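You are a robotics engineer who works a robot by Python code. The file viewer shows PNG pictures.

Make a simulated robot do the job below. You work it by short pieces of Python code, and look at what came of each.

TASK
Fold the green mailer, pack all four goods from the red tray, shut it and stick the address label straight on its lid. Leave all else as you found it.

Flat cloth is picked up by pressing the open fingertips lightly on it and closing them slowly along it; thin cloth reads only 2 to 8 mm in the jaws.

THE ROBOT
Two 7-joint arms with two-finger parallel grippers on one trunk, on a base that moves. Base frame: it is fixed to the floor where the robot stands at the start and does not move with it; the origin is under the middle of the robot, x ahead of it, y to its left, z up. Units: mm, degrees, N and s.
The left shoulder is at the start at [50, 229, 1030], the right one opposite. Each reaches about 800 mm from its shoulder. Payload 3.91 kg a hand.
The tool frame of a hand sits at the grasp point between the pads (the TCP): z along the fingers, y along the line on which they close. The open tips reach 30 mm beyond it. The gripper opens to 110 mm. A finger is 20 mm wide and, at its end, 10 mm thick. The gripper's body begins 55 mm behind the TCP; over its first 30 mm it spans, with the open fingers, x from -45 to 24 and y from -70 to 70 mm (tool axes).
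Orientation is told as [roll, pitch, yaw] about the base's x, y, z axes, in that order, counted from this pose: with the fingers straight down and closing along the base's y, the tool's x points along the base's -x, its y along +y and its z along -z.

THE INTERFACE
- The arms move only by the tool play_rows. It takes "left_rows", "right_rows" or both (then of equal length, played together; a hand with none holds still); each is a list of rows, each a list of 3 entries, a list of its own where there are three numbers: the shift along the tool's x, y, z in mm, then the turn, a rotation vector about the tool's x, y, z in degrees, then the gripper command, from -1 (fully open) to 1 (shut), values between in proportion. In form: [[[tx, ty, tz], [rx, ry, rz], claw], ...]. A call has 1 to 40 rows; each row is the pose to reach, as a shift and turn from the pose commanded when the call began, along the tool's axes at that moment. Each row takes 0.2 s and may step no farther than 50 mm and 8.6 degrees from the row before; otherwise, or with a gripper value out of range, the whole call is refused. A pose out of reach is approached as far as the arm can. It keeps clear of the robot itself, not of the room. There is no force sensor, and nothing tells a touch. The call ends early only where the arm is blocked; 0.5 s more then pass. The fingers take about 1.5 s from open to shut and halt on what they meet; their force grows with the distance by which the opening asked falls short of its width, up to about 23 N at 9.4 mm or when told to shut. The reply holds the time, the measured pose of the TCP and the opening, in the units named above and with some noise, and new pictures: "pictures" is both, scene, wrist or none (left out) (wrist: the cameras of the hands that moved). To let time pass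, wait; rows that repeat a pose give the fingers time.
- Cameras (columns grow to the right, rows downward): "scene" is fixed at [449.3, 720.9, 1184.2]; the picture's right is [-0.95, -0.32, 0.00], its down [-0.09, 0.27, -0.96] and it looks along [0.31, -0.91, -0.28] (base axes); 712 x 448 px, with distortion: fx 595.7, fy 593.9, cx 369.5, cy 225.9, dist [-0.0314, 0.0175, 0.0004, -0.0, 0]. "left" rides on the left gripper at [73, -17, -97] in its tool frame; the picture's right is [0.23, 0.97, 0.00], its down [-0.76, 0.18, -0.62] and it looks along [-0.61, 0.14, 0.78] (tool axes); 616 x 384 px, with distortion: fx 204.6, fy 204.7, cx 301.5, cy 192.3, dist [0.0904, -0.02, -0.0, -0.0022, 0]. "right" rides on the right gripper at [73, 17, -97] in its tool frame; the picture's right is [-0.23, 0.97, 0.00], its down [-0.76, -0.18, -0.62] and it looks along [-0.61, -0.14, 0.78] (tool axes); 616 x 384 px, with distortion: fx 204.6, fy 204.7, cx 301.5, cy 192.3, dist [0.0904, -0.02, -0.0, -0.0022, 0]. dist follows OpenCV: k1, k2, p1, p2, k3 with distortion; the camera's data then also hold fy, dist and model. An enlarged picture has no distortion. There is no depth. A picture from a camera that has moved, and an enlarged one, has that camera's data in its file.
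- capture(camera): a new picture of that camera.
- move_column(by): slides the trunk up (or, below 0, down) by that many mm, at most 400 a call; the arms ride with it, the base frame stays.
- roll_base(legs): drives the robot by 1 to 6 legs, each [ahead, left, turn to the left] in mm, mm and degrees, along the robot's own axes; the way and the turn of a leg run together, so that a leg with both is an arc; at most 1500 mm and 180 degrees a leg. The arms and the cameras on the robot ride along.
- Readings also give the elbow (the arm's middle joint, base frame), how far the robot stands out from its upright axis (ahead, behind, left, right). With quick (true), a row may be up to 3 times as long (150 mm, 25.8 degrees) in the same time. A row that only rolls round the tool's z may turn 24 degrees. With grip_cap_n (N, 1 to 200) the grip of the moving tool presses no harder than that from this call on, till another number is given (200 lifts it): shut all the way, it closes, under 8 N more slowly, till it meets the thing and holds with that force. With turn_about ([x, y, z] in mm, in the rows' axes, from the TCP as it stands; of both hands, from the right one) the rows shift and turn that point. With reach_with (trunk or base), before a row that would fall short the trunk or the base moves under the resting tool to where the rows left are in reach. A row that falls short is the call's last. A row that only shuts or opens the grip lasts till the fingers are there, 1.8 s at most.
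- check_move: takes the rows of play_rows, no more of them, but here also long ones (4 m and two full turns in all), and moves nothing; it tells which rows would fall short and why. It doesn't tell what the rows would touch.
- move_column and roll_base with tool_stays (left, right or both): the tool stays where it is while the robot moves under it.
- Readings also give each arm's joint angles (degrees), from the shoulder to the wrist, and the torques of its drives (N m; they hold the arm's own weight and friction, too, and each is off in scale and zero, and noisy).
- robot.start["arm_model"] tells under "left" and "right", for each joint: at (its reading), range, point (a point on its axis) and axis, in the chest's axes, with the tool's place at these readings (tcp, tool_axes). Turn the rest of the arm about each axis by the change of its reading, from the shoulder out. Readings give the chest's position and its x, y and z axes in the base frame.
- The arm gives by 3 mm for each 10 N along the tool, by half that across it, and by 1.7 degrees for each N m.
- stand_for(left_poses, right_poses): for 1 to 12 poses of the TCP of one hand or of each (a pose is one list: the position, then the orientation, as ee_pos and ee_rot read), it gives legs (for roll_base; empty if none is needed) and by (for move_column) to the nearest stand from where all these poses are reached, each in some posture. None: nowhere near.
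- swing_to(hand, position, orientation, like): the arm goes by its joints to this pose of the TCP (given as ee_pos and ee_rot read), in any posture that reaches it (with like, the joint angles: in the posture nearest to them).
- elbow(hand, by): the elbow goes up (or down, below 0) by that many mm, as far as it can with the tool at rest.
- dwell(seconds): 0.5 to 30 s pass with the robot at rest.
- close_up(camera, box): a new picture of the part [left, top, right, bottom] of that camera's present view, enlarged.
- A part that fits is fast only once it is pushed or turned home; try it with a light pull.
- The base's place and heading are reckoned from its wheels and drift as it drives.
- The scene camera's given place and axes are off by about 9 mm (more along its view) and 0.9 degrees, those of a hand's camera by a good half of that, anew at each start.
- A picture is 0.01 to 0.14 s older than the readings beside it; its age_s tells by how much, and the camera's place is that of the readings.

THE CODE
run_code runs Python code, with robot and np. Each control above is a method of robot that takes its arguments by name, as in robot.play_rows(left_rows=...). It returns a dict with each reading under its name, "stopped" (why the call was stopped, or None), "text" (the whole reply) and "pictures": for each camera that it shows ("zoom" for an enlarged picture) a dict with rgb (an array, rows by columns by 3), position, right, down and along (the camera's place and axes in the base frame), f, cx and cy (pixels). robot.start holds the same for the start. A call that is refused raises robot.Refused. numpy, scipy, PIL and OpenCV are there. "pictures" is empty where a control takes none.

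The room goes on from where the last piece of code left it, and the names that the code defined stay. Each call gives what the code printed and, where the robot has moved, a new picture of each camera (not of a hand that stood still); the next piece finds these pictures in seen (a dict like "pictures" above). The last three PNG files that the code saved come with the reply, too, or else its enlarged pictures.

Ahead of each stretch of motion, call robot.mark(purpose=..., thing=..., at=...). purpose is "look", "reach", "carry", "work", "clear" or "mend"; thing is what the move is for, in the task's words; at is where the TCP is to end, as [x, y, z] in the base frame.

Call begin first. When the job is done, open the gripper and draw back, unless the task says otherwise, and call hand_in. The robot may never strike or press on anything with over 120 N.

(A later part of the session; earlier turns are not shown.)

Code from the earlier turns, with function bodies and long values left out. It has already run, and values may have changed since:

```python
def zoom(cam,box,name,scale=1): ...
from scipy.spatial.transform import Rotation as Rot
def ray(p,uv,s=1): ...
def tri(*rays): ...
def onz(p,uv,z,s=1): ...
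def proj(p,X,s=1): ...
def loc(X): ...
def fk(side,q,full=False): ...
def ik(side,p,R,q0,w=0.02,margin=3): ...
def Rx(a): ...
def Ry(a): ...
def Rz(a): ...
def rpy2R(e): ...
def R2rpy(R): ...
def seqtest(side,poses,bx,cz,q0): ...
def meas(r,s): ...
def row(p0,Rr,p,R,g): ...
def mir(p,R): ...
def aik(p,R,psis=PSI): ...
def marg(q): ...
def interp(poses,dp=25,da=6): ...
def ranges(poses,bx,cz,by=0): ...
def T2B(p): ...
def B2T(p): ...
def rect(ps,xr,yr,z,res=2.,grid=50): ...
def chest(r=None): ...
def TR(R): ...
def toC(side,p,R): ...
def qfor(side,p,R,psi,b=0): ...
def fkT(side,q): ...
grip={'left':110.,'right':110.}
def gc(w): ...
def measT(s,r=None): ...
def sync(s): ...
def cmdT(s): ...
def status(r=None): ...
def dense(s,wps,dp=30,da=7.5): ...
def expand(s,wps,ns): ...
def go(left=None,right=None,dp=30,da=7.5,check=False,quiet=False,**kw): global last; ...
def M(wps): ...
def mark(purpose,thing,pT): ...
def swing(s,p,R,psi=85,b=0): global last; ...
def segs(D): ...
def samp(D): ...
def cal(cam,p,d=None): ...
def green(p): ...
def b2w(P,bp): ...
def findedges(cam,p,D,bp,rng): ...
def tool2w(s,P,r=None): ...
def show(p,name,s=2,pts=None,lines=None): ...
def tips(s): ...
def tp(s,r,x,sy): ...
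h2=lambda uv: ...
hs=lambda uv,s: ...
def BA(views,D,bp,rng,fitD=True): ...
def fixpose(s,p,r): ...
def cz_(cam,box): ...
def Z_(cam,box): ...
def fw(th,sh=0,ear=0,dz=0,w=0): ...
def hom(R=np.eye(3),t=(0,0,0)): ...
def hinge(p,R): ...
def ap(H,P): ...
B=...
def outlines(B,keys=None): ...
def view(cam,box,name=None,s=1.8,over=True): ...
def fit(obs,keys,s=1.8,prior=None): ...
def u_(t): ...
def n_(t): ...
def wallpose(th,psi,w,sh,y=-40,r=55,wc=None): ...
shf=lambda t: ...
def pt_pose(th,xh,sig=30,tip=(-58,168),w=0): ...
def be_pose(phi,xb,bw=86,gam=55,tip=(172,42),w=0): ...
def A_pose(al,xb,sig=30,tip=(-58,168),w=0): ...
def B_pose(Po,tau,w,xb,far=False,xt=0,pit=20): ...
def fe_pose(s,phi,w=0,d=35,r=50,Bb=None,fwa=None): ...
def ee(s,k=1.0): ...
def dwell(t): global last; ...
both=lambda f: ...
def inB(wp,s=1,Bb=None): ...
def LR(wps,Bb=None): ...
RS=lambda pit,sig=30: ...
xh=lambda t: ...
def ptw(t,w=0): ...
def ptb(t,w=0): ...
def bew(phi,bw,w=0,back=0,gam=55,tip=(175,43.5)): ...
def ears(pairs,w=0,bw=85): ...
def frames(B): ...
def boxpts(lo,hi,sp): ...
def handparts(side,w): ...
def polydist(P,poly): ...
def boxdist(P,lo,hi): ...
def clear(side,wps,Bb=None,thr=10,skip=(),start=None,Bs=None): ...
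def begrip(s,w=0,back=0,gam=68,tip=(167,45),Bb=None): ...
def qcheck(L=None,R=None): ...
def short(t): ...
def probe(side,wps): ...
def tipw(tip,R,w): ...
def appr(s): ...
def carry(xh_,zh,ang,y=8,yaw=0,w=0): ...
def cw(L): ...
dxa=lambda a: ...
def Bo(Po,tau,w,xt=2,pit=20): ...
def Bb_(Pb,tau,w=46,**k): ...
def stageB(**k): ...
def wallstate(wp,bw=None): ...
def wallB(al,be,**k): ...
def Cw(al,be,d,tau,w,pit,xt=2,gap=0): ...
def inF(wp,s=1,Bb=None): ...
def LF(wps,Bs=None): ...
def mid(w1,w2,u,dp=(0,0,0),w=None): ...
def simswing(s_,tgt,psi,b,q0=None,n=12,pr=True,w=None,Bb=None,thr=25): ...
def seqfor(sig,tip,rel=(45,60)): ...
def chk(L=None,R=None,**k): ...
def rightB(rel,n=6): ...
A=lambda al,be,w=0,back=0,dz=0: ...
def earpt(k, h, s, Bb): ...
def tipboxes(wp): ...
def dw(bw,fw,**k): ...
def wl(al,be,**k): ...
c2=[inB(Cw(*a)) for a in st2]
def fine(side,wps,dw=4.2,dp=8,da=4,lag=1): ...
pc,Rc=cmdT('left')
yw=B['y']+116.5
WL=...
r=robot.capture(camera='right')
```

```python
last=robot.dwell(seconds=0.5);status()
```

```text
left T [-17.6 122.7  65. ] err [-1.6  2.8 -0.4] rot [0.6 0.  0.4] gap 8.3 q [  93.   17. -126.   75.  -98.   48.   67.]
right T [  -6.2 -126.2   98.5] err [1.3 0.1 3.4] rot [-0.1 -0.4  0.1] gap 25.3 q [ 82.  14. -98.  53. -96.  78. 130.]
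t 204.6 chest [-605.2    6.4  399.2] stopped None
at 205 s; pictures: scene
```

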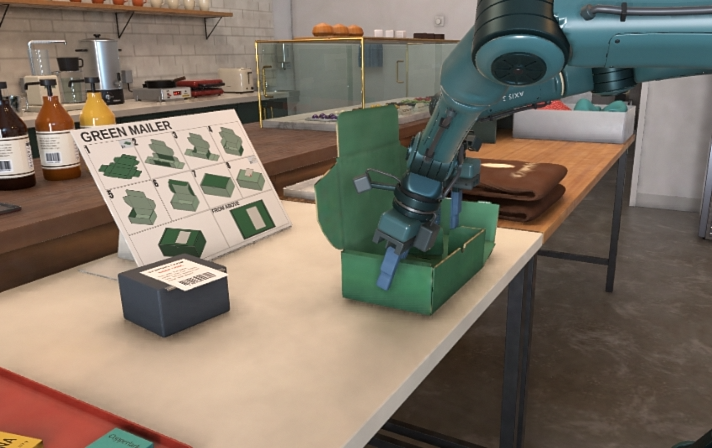

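```python
pc,Rc=cmdT('left');tq0=np.array(last['left_joint torques'])
WL=[(pc+[0,2,-3],Rc,0),(pc+[0,2,-6],Rc,0),(pc+[0,2,-9],Rc,0),(pc+[0,2,-12],Rc,0,2)]
mark('work','press the left inner wall of the green mailer down till its tabs click',WL[-1][0])
go(WL,None);print(last['text']);print(np.array(last['left_joint torques'])-tq0)
p,im=view('left',[290,0,400,110],'b.png',over=False)
p3,im3=view('scene',[320,220,460,330],'a.png',over=False)
p4,im3=view('scene',[335,235,385,275],'c.png',over=False)
```

```text
NOTE ["left joints allow a turn about the tool's z of: [240.0, -110.0]"]
left T [-18.5 121.8  63.4] err [-2.5 -0.1 10. ] rot [0.1 0.2 0.2] gap 8.3 q [  92.   17. -126.   74.  -98.   47.   66.]
right T [  -6.4 -125.5   98.7] err [1.1 0.8 3.6] rot [ 0.  -0.6  0.1] gap 25.3 q [ 82.  14. -98.  53. -96.  78. 130.]
t 205.9 chest [-606.7    5.1  399.1] stopped None
time_s: 205.9
left_ee_pos: [690.9, -94.0, 862.9]
left_ee_rot: [-0.1, 19.8, 170.2]
left_finger_gap: 8.3
left_joint angles: [92.5, 17.4, -126.0, 74.2, -98.3, 46.9, 66.4]
left_joint torques: [7.96, -1.11, 2.32, 0.25, 0.07, -0.93, 0.08]
left_elbow: [493.9, 131.8, 1198.1]
right_ee_pos: [659.4, -339.6, 898.2]
right_ee_rot: [-3.1, 4.0, 80.1]
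right_finger_gap: 25.3
right_joint angles: [81.8, 14.0, -97.9, 53.0, -95.6, 77.5, 130.0]
right_joint torques: [16.89, -0.18, 2.56, -0.15, 0.13, 0.49, 0.19]
right_elbow: [387.3, -449.4, 1150.4]
left joints allow a turn about the tool's z of: [240.0, -110.0]
trunk travel left (down, up): [-418.0, 85.0]
robot x, y, heading: [91.5, -104.7, -10.5]
stands out: [652.0, 295.0, 381.0, 352.0]
chest position: [91.3, -105.7, 1198.6]
chest axes: [[0.9834, -0.1813, 0.0021], [0.1813, 0.9834, -0.0002], [-0.002, 0.0006, 1.0]]
[-7.7  1.2 -3.6  1.2  0.   0.   0. ]
at 206 s; pictures: scene, b.png, a.png, c.png
```

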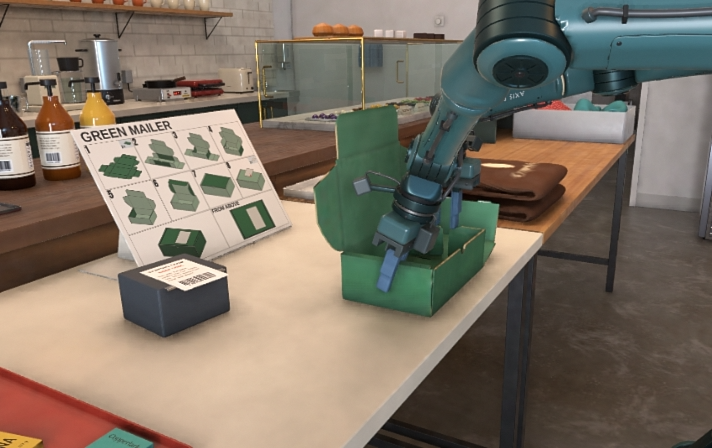

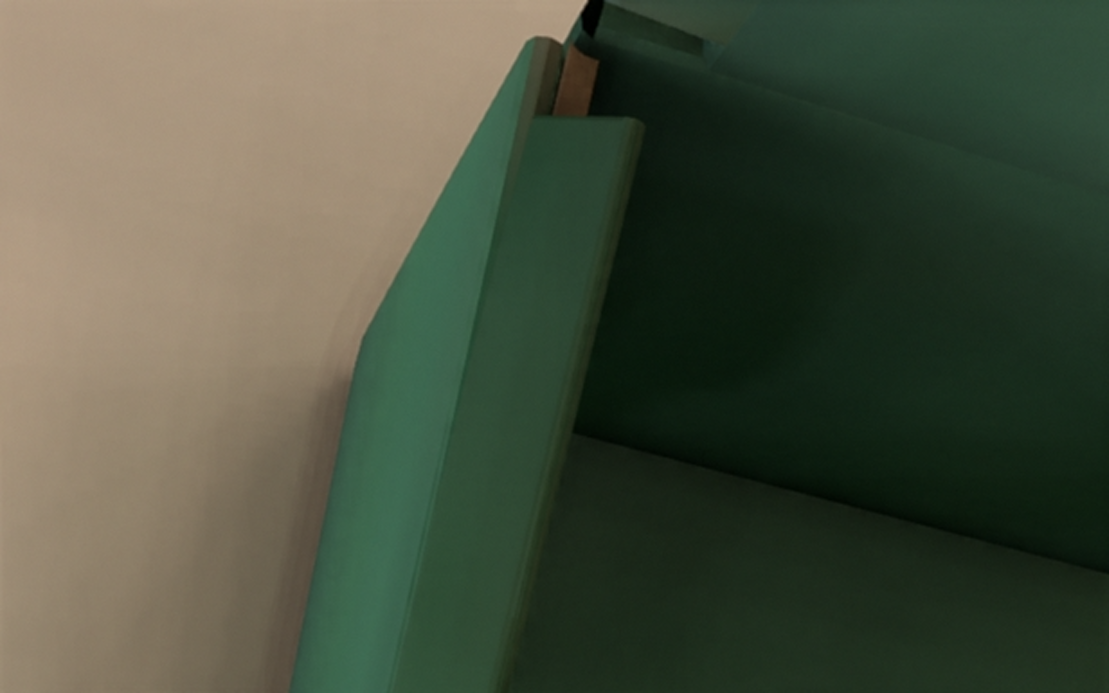

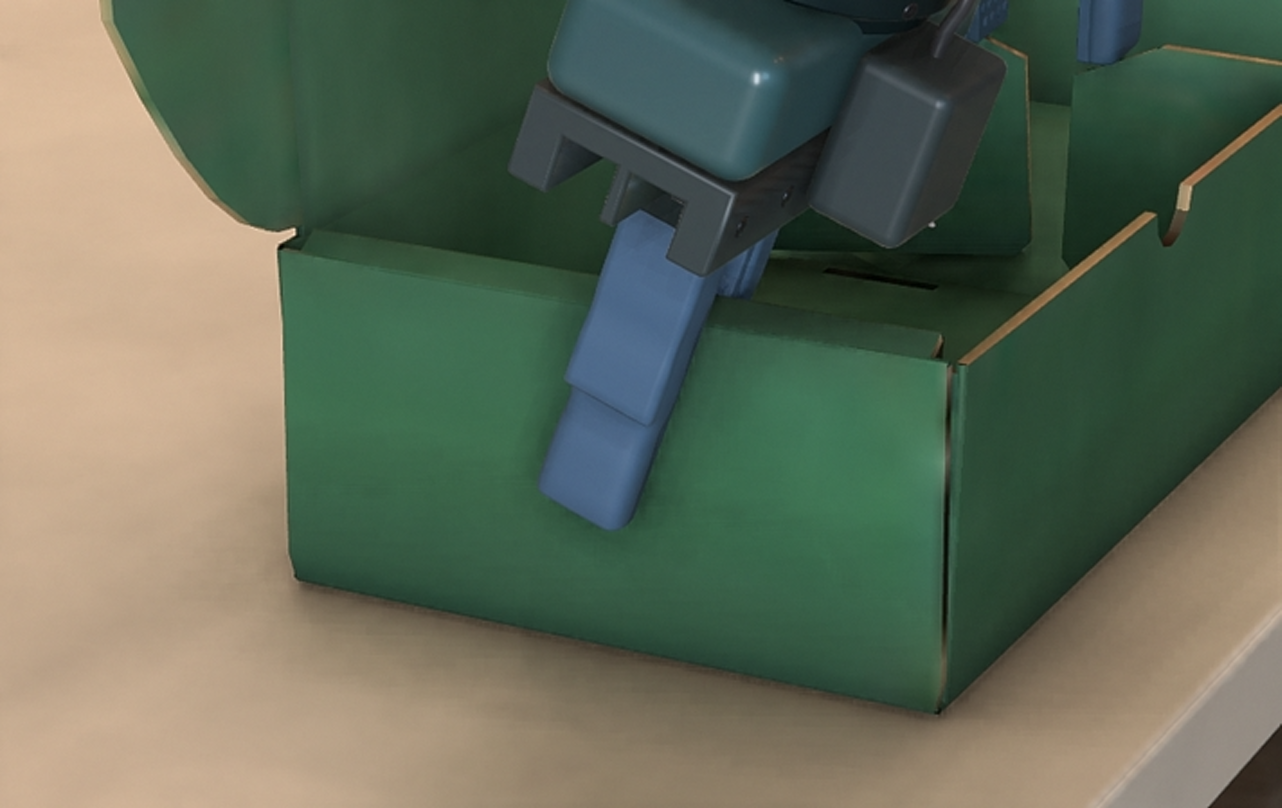

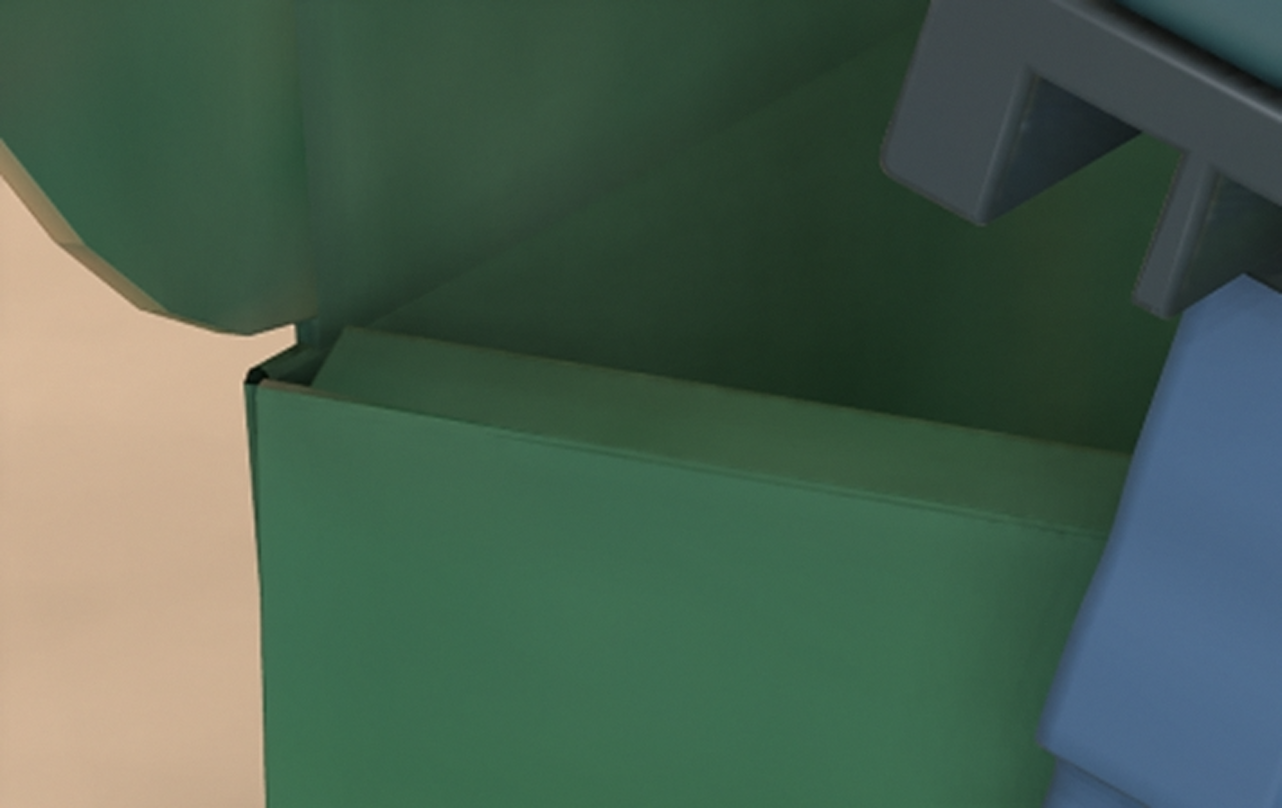

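```python
pc,Rc=cmdT('left')
go([(pc,Rc,7,3)],None,grip_cap_n=200);print(np.array(last['left_joint torques'])-tq0)
p,im=view('left',[290,0,400,110],'b.png',over=False)
p3,im3=view('scene',[320,220,460,330],'a.png',over=False)
p4,im3=view('scene',[335,235,385,275],'c.png',over=False)
```

```text
NOTE ["left joints allow a turn about the tool's z of: [240.0, -110.0]"]
left T [-17.3 122.3  58.3] err [-1.3  0.4  4.9] rot [-0.2 -0.1  0.2] gap 9.4 q [  92.   17. -126.   74.  -99.   46.   66.]
right T [  -6.4 -125.7   98.7] err [1.1 0.6 3.6] rot [ 0.  -0.5  0.2] gap 25.5 q [ 82.  14. -98.  53. -96.  78. 130.]
t 206.7 chest [-605.9    5.2  397.5] stopped None
[-3.9  1.4 -1.8  0.2  0.   0.4 -0.1]
at 207 s; pictures: scene, left, b.png, a.png, c.png
```

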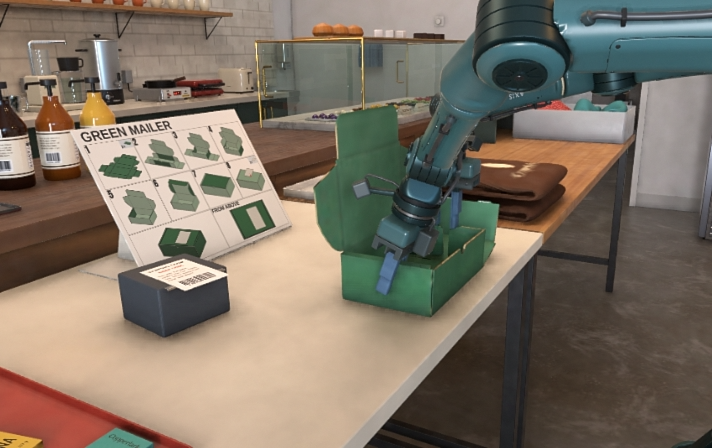

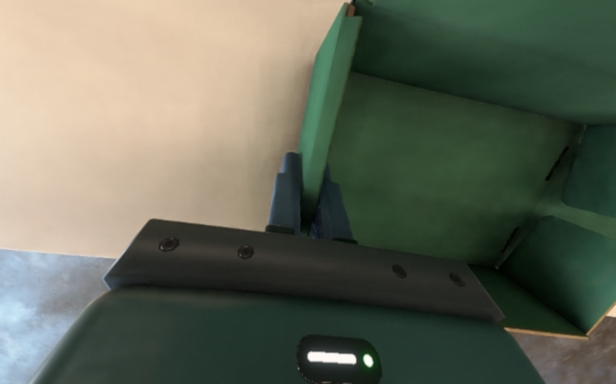

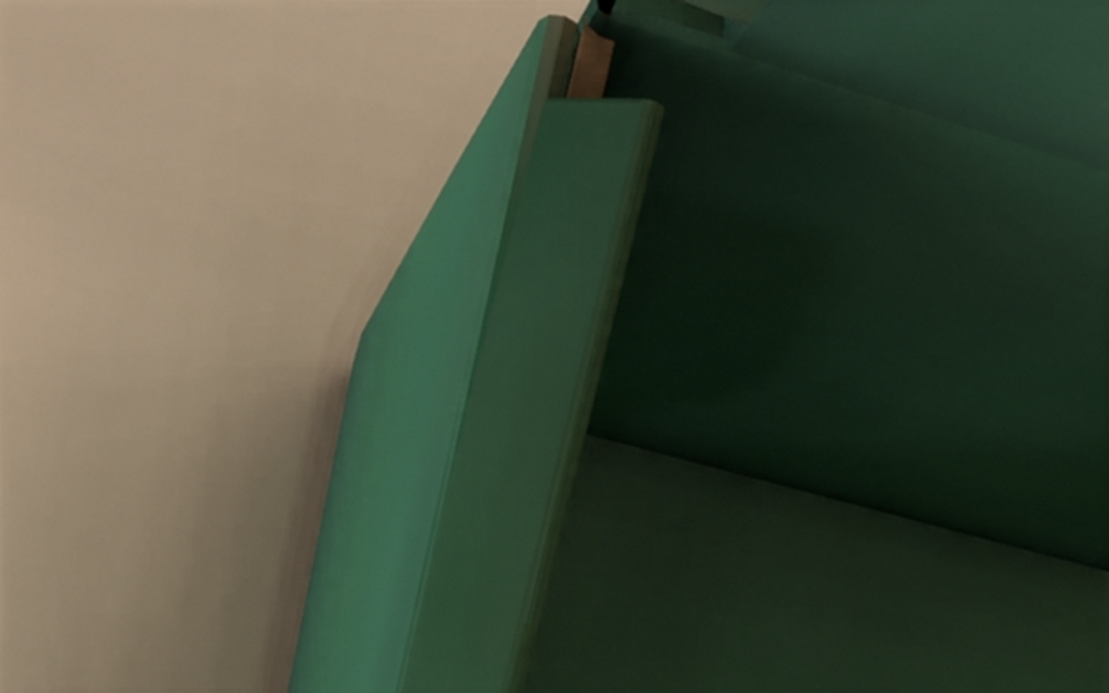

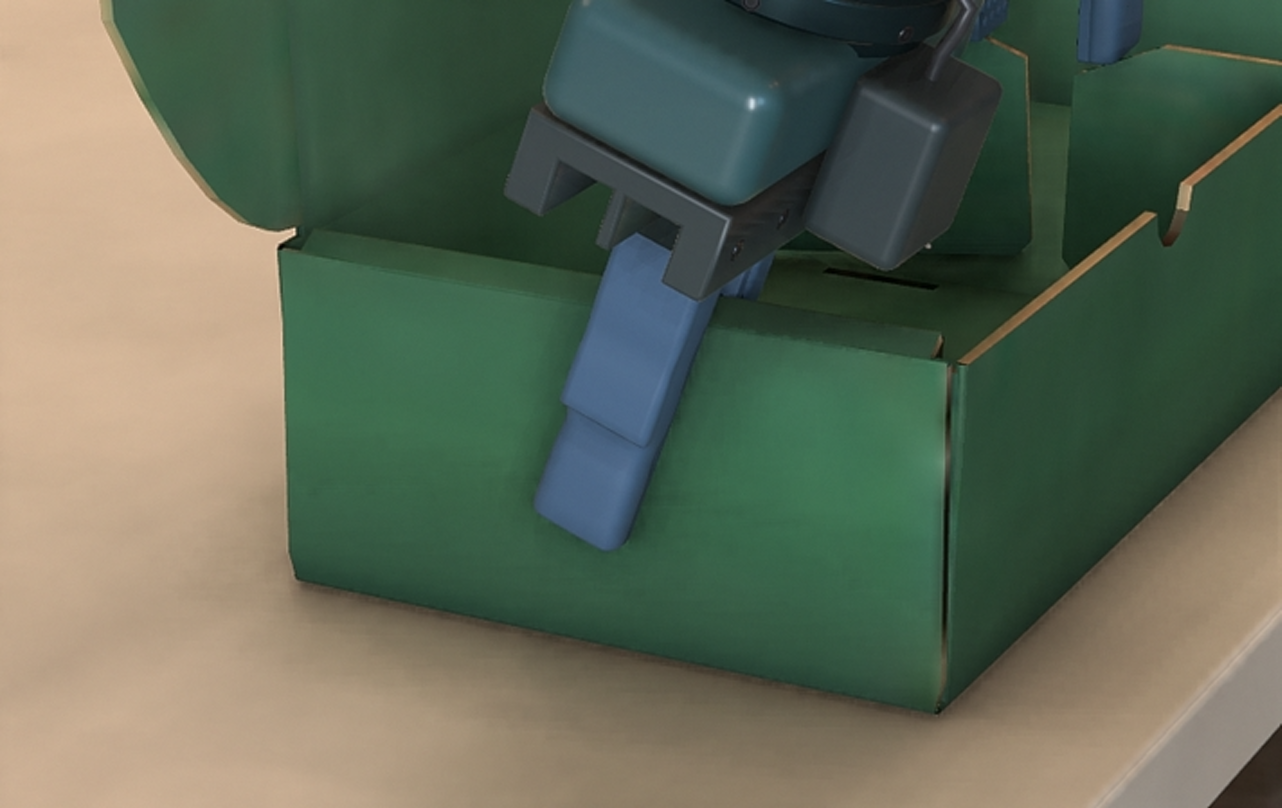

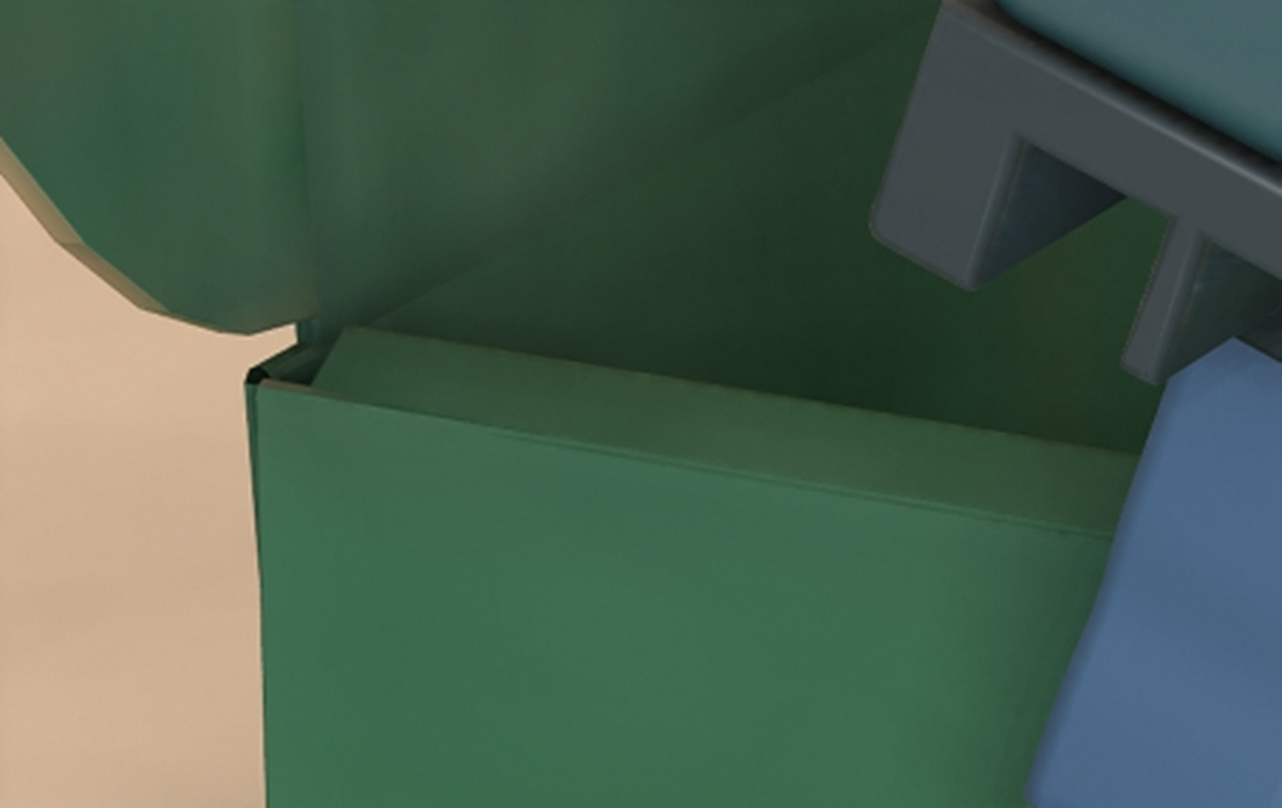

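```python
Fi=np.linalg.inv(frames(B)['floor'])
def triB(*a):
    X=tri(*a) ;return X
def rayT(p,uv,s=1.8):
    u=(uv[0]+0.5)/s-0.5;v=(uv[1]+0.5)/s-0.5
    d=np.array(p['along'])+np.array(p['right'])*(u-p['cx'])/p['f']+np.array(p['down'])*(v-p['cy'])/p['f']
    o=B2T(p['position']);return o,(B2T(np.array(p['position'])+d)-o)/np.linalg.norm(d)
def onplane(p,uv,ax,val,F=None,s=1.8):
    o,d=rayT(p,uv,s)
    if F is not None: Fi=np.linalg.inv(F);o=ap(Fi,o);d=Fi[:3,:3]@d
    return o+d*(val-o[ax])/d[ax]
def triT(obs,s=1.8):
    A_=np.zeros((3,3));b=np.zeros(3);rs=[rayT(p,uv,s) for p,uv in obs]
    for o,d in rs: M_=np.eye(3)-np.outer(d,d);A_+=M_;b+=M_@o
    X=np.linalg.solve(A_,b);return X,[round(float(np.linalg.norm(np.cross(X-o,d))),1) for o,d in rs]
for n,a,b in(('outer wall top outer back corner',(541,20),(258,386)),('spine outer start',(545,100),(312,386)),('spine inner top',(648,100),(345,328))):
    X,r=triT([(p,a),(p4,b)]);print(n,ap(Fi,X).round(1),r)
for uv in((312,386),(345,328)): print(onplane(p4,uv,0,73.6,frames(B)['floor']))
for uv in((545,100),(648,100),(663,108)): print(onplane(p,uv,0,73.6,frames(B)['floor']))
```

```text
outer wall top outer back corner [ 74.9 123.9  78.2] [0.3, 0.3]
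spine outer start [ 70.9 122.6  78.4] [0.5, 0.5]
spine inner top [ 71.2 117.   81.5] [0.5, 0.5]
[ 73.6 117.4  76.3]
[ 73.6 112.3  79.6]
[ 73.6 121.8  73.1]
[ 73.6 116.1  76.8]
[ 73.6 115.   76.5]
at 207 s; pictures: none, as the robot has not moved
```

```python
pm,Rm=measT('left');Ht=hom(Rm,pm)
for n,uv,y in(('rail corner -x',(700,298),66),('rail flange inner',(664,279),66),('rail corner +x',(506,194),66),('block corner near',(886,270),16),('block corner near2',(806,228),16),('block top',(1001,85),-16),('finger tip',(612,549),14.7)):
    for yy in (y-4,y,y+4): print(n,yy,onplane(p3,uv,1,-yy,Ht).round(1),end=' | ')
    print()
print(pm,Rm.round(2))
```

```text
rail corner -x 62 [-25.4 -62.  -60.5] | rail corner -x 66 [-26.7 -66.  -62.7] | rail corner -x 70 [-27.9 -70.  -64.9] | 
rail flange inner 62 [-17.3 -62.  -60.3] | rail flange inner 66 [-18.6 -66.  -62.5] | rail flange inner 70 [-20.  -70.  -64.7] | 
rail corner +x 62 [ 18.8 -62.  -59.9] | rail corner +x 66 [ 17.2 -66.  -62.1] | rail corner +x 70 [ 15.7 -70.  -64.3] | 
block corner near 12 [-43.4 -12.  -59. ] | block corner near 16 [-44.5 -16.  -61.1] | block corner near 20 [-45.6 -20.  -63.1] | 
block corner near2 12 [-24.9 -12.  -58.8] | block corner near2 16 [-26.1 -16.  -60.8] | block corner near2 20 [-27.3 -20.  -62.9] | 
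block top -20 [-42.8  20.  -91.8] | block top -16 [-43.8  16.  -93.6] | block top -12 [-44.9  12.  -95.3] | 
finger tip 10.7 [ -9.8 -10.7  30. ] | finger tip 14.7 [-11.1 -14.7  27.5] | finger tip 18.7 [-12.4 -18.7  25. ] | 
[-17.3 122.3  58.3] [[ 0.9  0.   0.3]
 [ 0.  -1.  -0. ]
 [ 0.3  0.  -0.9]]
at 207 s; pictures: none, as the robot has not moved
```

```python
pc,Rc=cmdT('left')
WL=[(np.array([pc[0]+8,pc[1],38.]),Rc,7,3),(np.array([pc[0]+8,pc[1],27.]),Rc,7,4),(np.array([pc[0]+8,pc[1],27.]),Rc,7,2)]
mark('work','press the top of the left side wall of the green mailer down till its tabs click',WL[-1][0])
go(WL,None);print(np.array(last['left_joint torques'])-tq0)
p,im=view('left',[290,0,440,130],'b.png',over=False)
p3,im3=view('scene',[320,220,460,330],'a.png',over=False)
p4,im3=view('scene',[335,235,385,275],'c.png',over=False)
```

```text
NOTE ["left joints allow a turn about the tool's z of: [230.0, -110.0]"]
left T [ -9.6 121.6  38.7] err [-1.6 -0.2 11.7] rot [-0.   0.7  0.5] gap 9.4 q [  88.   16. -125.   68.  -97.   46.   63.]
right T [  -6.3 -126.2   97.3] err [1.2 0.1 2.2] rot [-0.1 -0.5  0.2] gap 26.4 q [ 82.  14. -98.  53. -96.  78. 130.]
t 208.6 chest [-607.9    6.3  398.6] stopped None
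[-10.1   0.1  -4.    1.8   0.3  -0.2  -0.1]
at 209 s; pictures: scene, left, b.png, a.png, c.png
```

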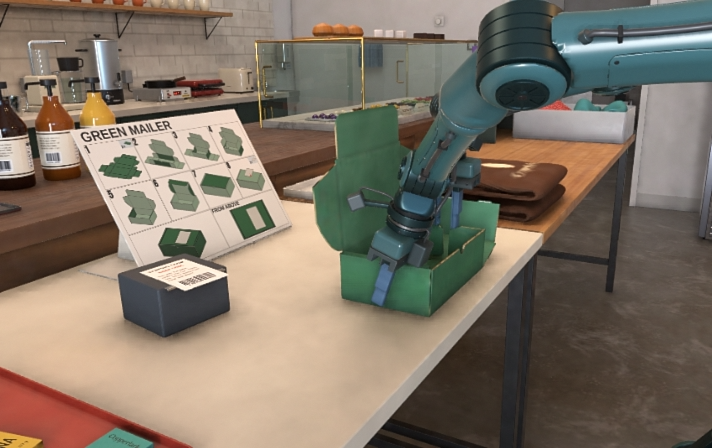

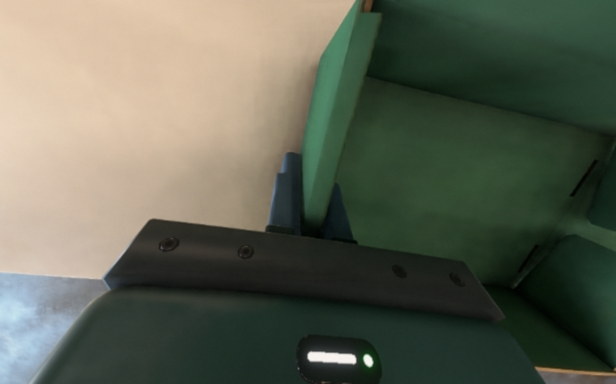

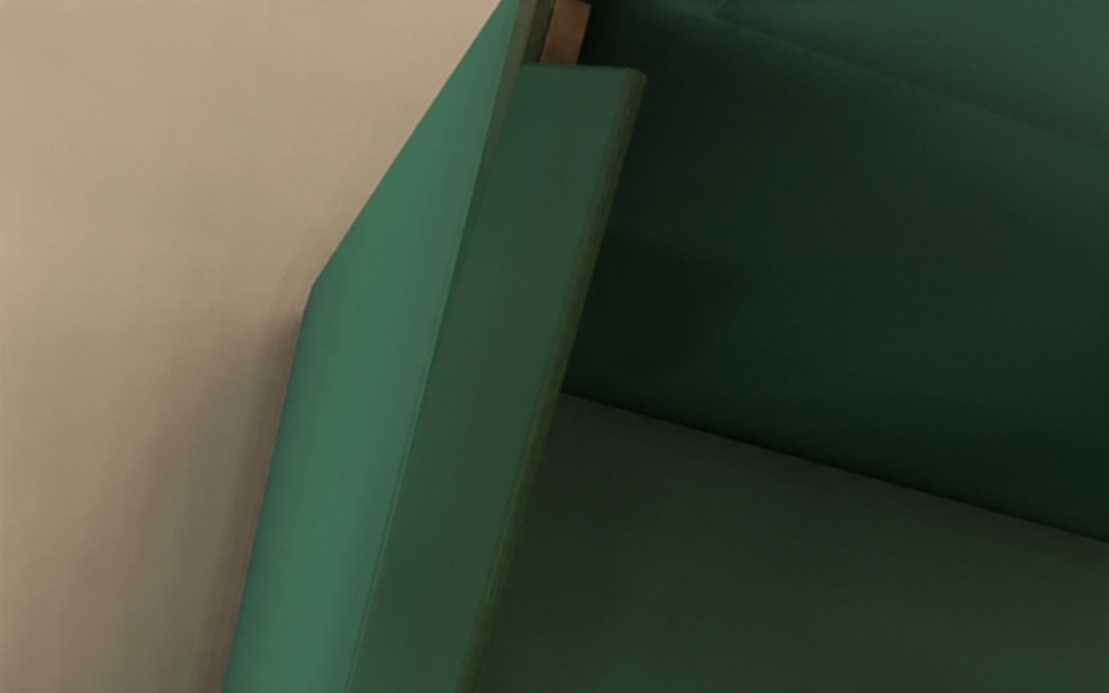

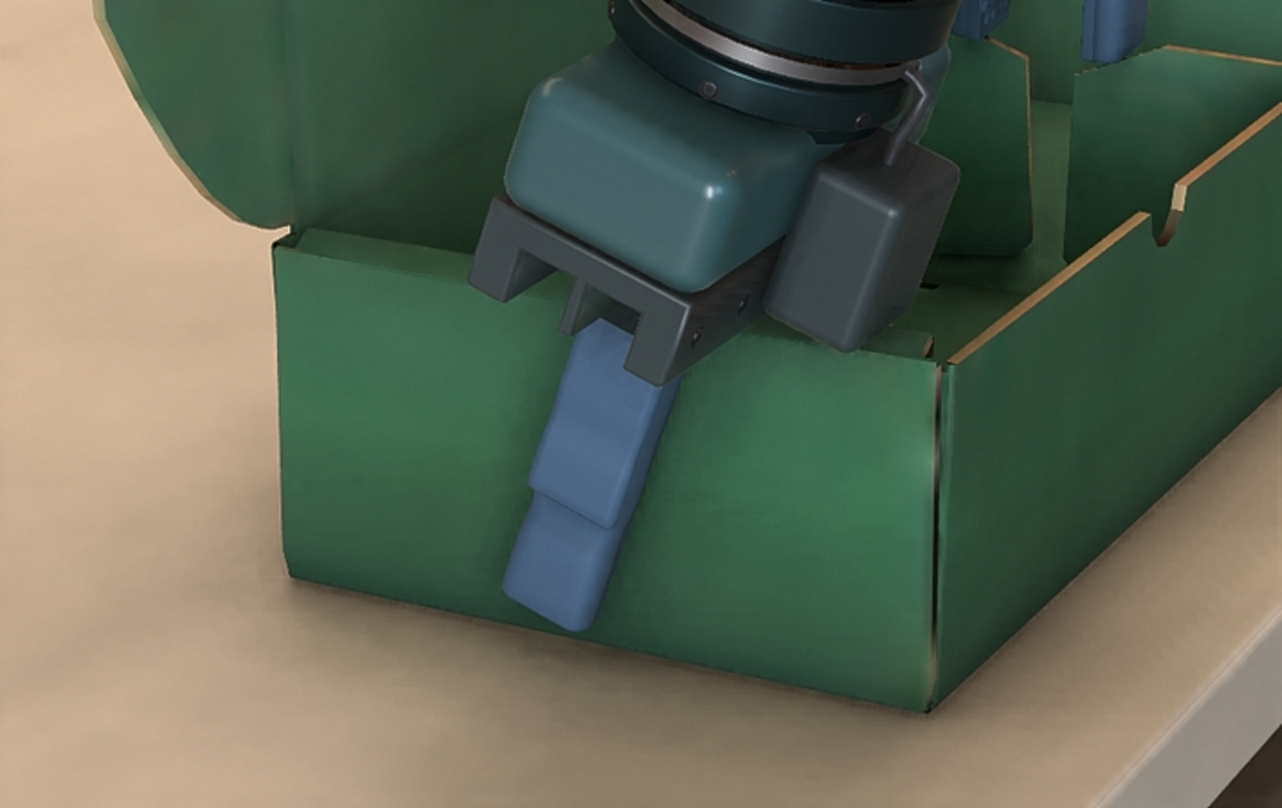

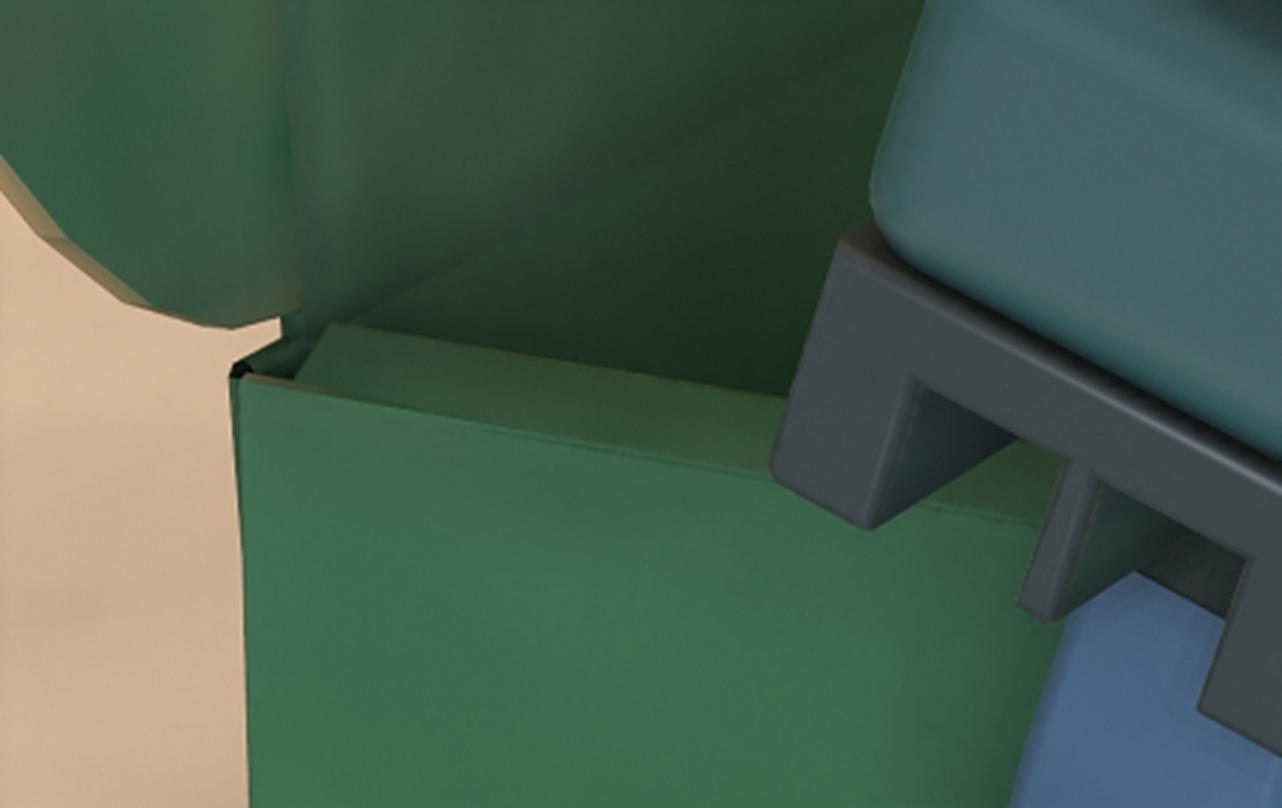

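```python
pc,Rc=cmdT('left')
go([(pc,Rc,0,3)],None);g1=last['left_finger_gap']
p4,im3=view('scene',[335,235,385,275],'b.png',over=False)
go([(pc+[0,0,-4],Rc,7,2),(pc+[0,0,-9],Rc,7,2),(pc+[0,0,-9],Rc,7,2)],None);print(np.array(last['left_joint torques'])-tq0)
p3,im3=view('scene',[320,220,460,330],'a.png',over=False)
p4,im3=view('scene',[335,235,385,275],'c.png',over=False)
```

```text
NOTE ["left joints allow a turn about the tool's z of: [230.0, -110.0]"]
left T [ -9.6 121.6  38.6] err [-1.6 -0.2 11.6] rot [-0.1  0.8  0.4] gap 8.4 q [  88.   16. -125.   68.  -97.   46.   62.]
right T [  -6.3 -126.2   97.2] err [1.2 0.1 2.1] rot [-0.1 -0.6  0. ] gap 26.1 q [ 82.  14. -98.  53. -96.  78. 130.]
t 209.6 chest [-607.9    6.2  398.5] stopped None
NOTE ["left joints allow a turn about the tool's z of: [230.0, -110.0]"]
left T [-10.1 121.4  35.2] err [-2.1 -0.5 17.2] rot [-0.2  1.2  0.6] gap 9.9 q [  88.   15. -125.   67.  -96.   46.   62.]
right T [  -7.  -126.1   98.6] err [0.5 0.1 3.5] rot [-0.1 -0.6 -0.1] gap 26.0 q [ 82.  14. -98.  53. -96.  78. 130.]
t 211.1 chest [-608.2    5.6  399.5] stopped None
[-14.6  -0.6  -6.6   2.    0.   -0.2  -0.2]
at 211 s; pictures: scene, left, b.png, a.png, c.png
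```

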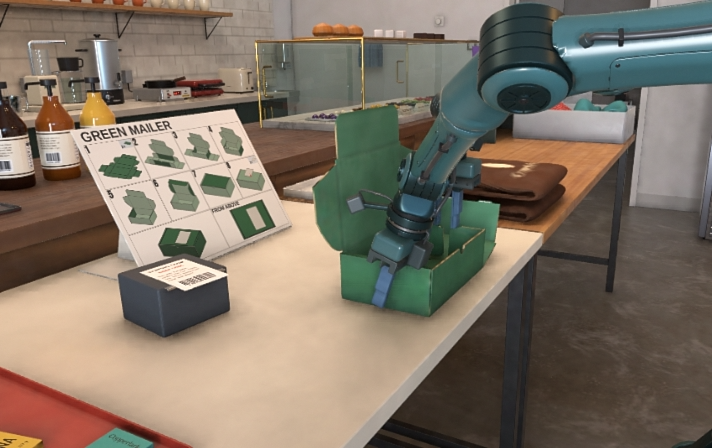

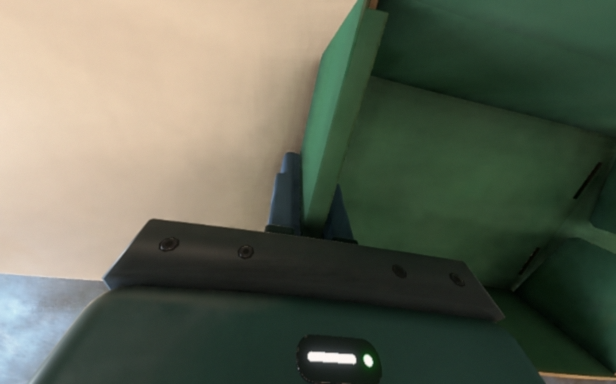

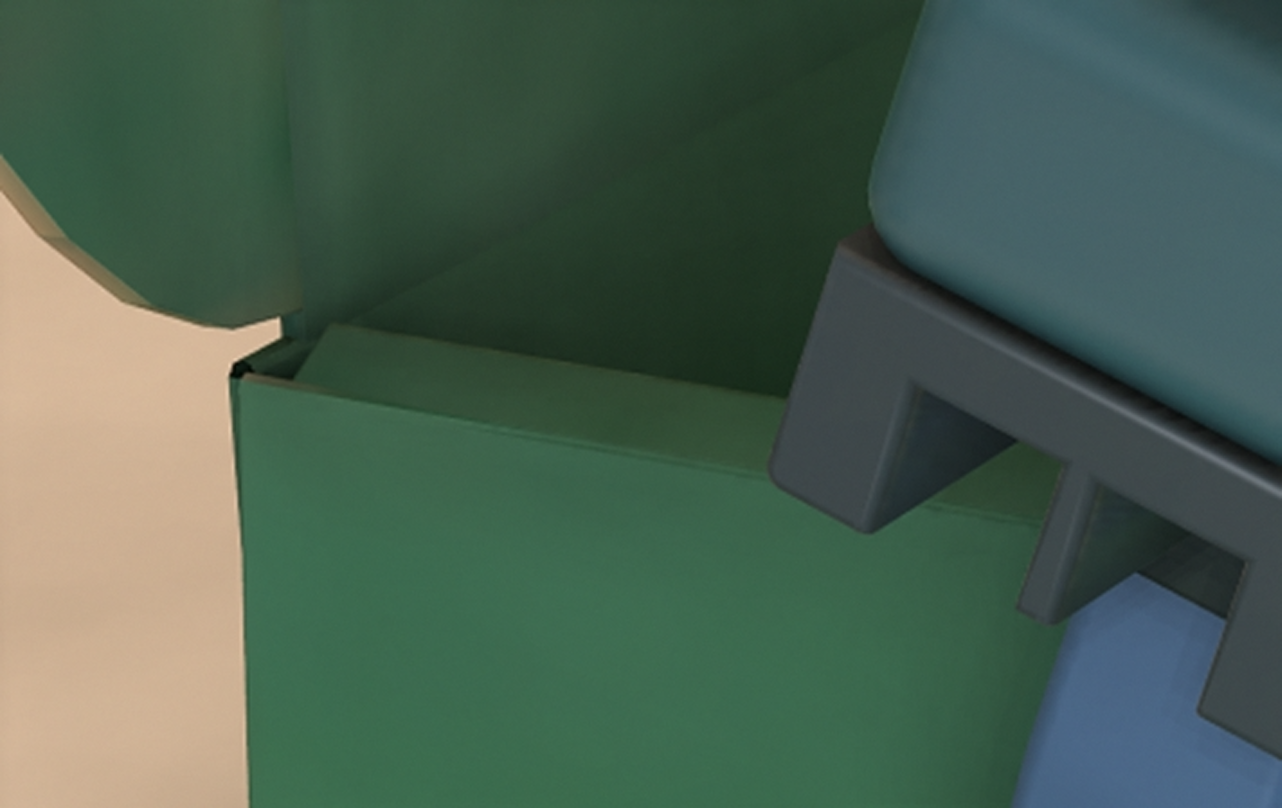

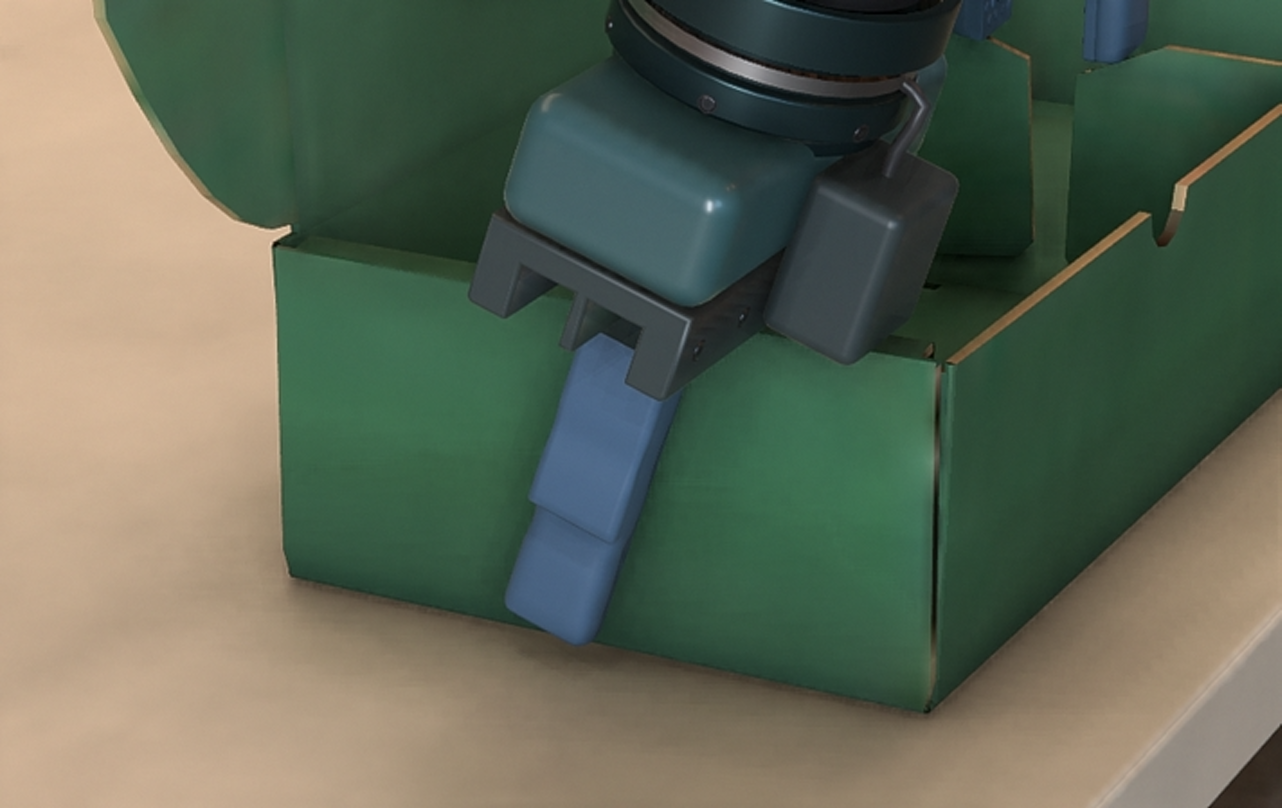

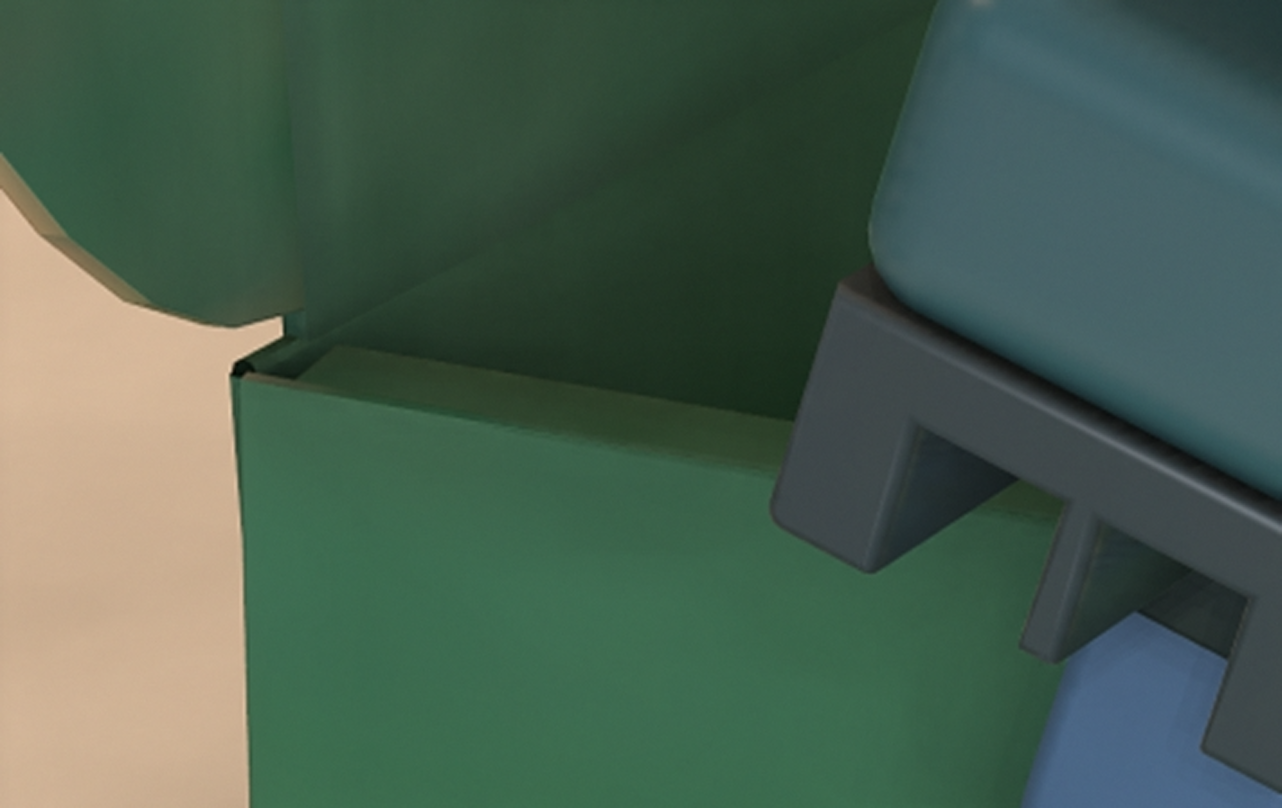

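```python
pc,Rc=cmdT('left')
WL=[(np.array([pc[0]-1,pc[1],30.]),Rc,20,2),(np.array([pc[0]-4,pc[1]-1,58.]),Rc,20,3)]
mark('clear','left side wall of the green mailer: see that it holds',WL[-1][0])
go(WL,None)
p,im=view('left',[200,0,500,260],'b.png',over=False)
p3,im3=view('scene',[320,220,460,330],'a.png',over=False)
p4,im3=view('scene',[335,235,385,275],'c.png',over=False)
```

```text
NOTE ["left joints allow a turn about the tool's z of: [230.0, -110.0]"]
left T [-15.7 121.4  58.8] err [-3.8  0.5  0.8] rot [-0.1 -0.   0.1] gap 19.6 q [  91.   17. -125.   73.  -99.   47.   65.]
right T [  -6.7 -125.9   99. ] err [0.7 0.4 3.9] rot [-0.1 -0.2  0.1] gap 26.1 q [ 82.  14. -98.  53. -95.  78. 130.]
t 212.9 chest [-605.6    5.9  398.1] stopped None
at 213 s; pictures: scene, left, b.png, a.png, c.png
```

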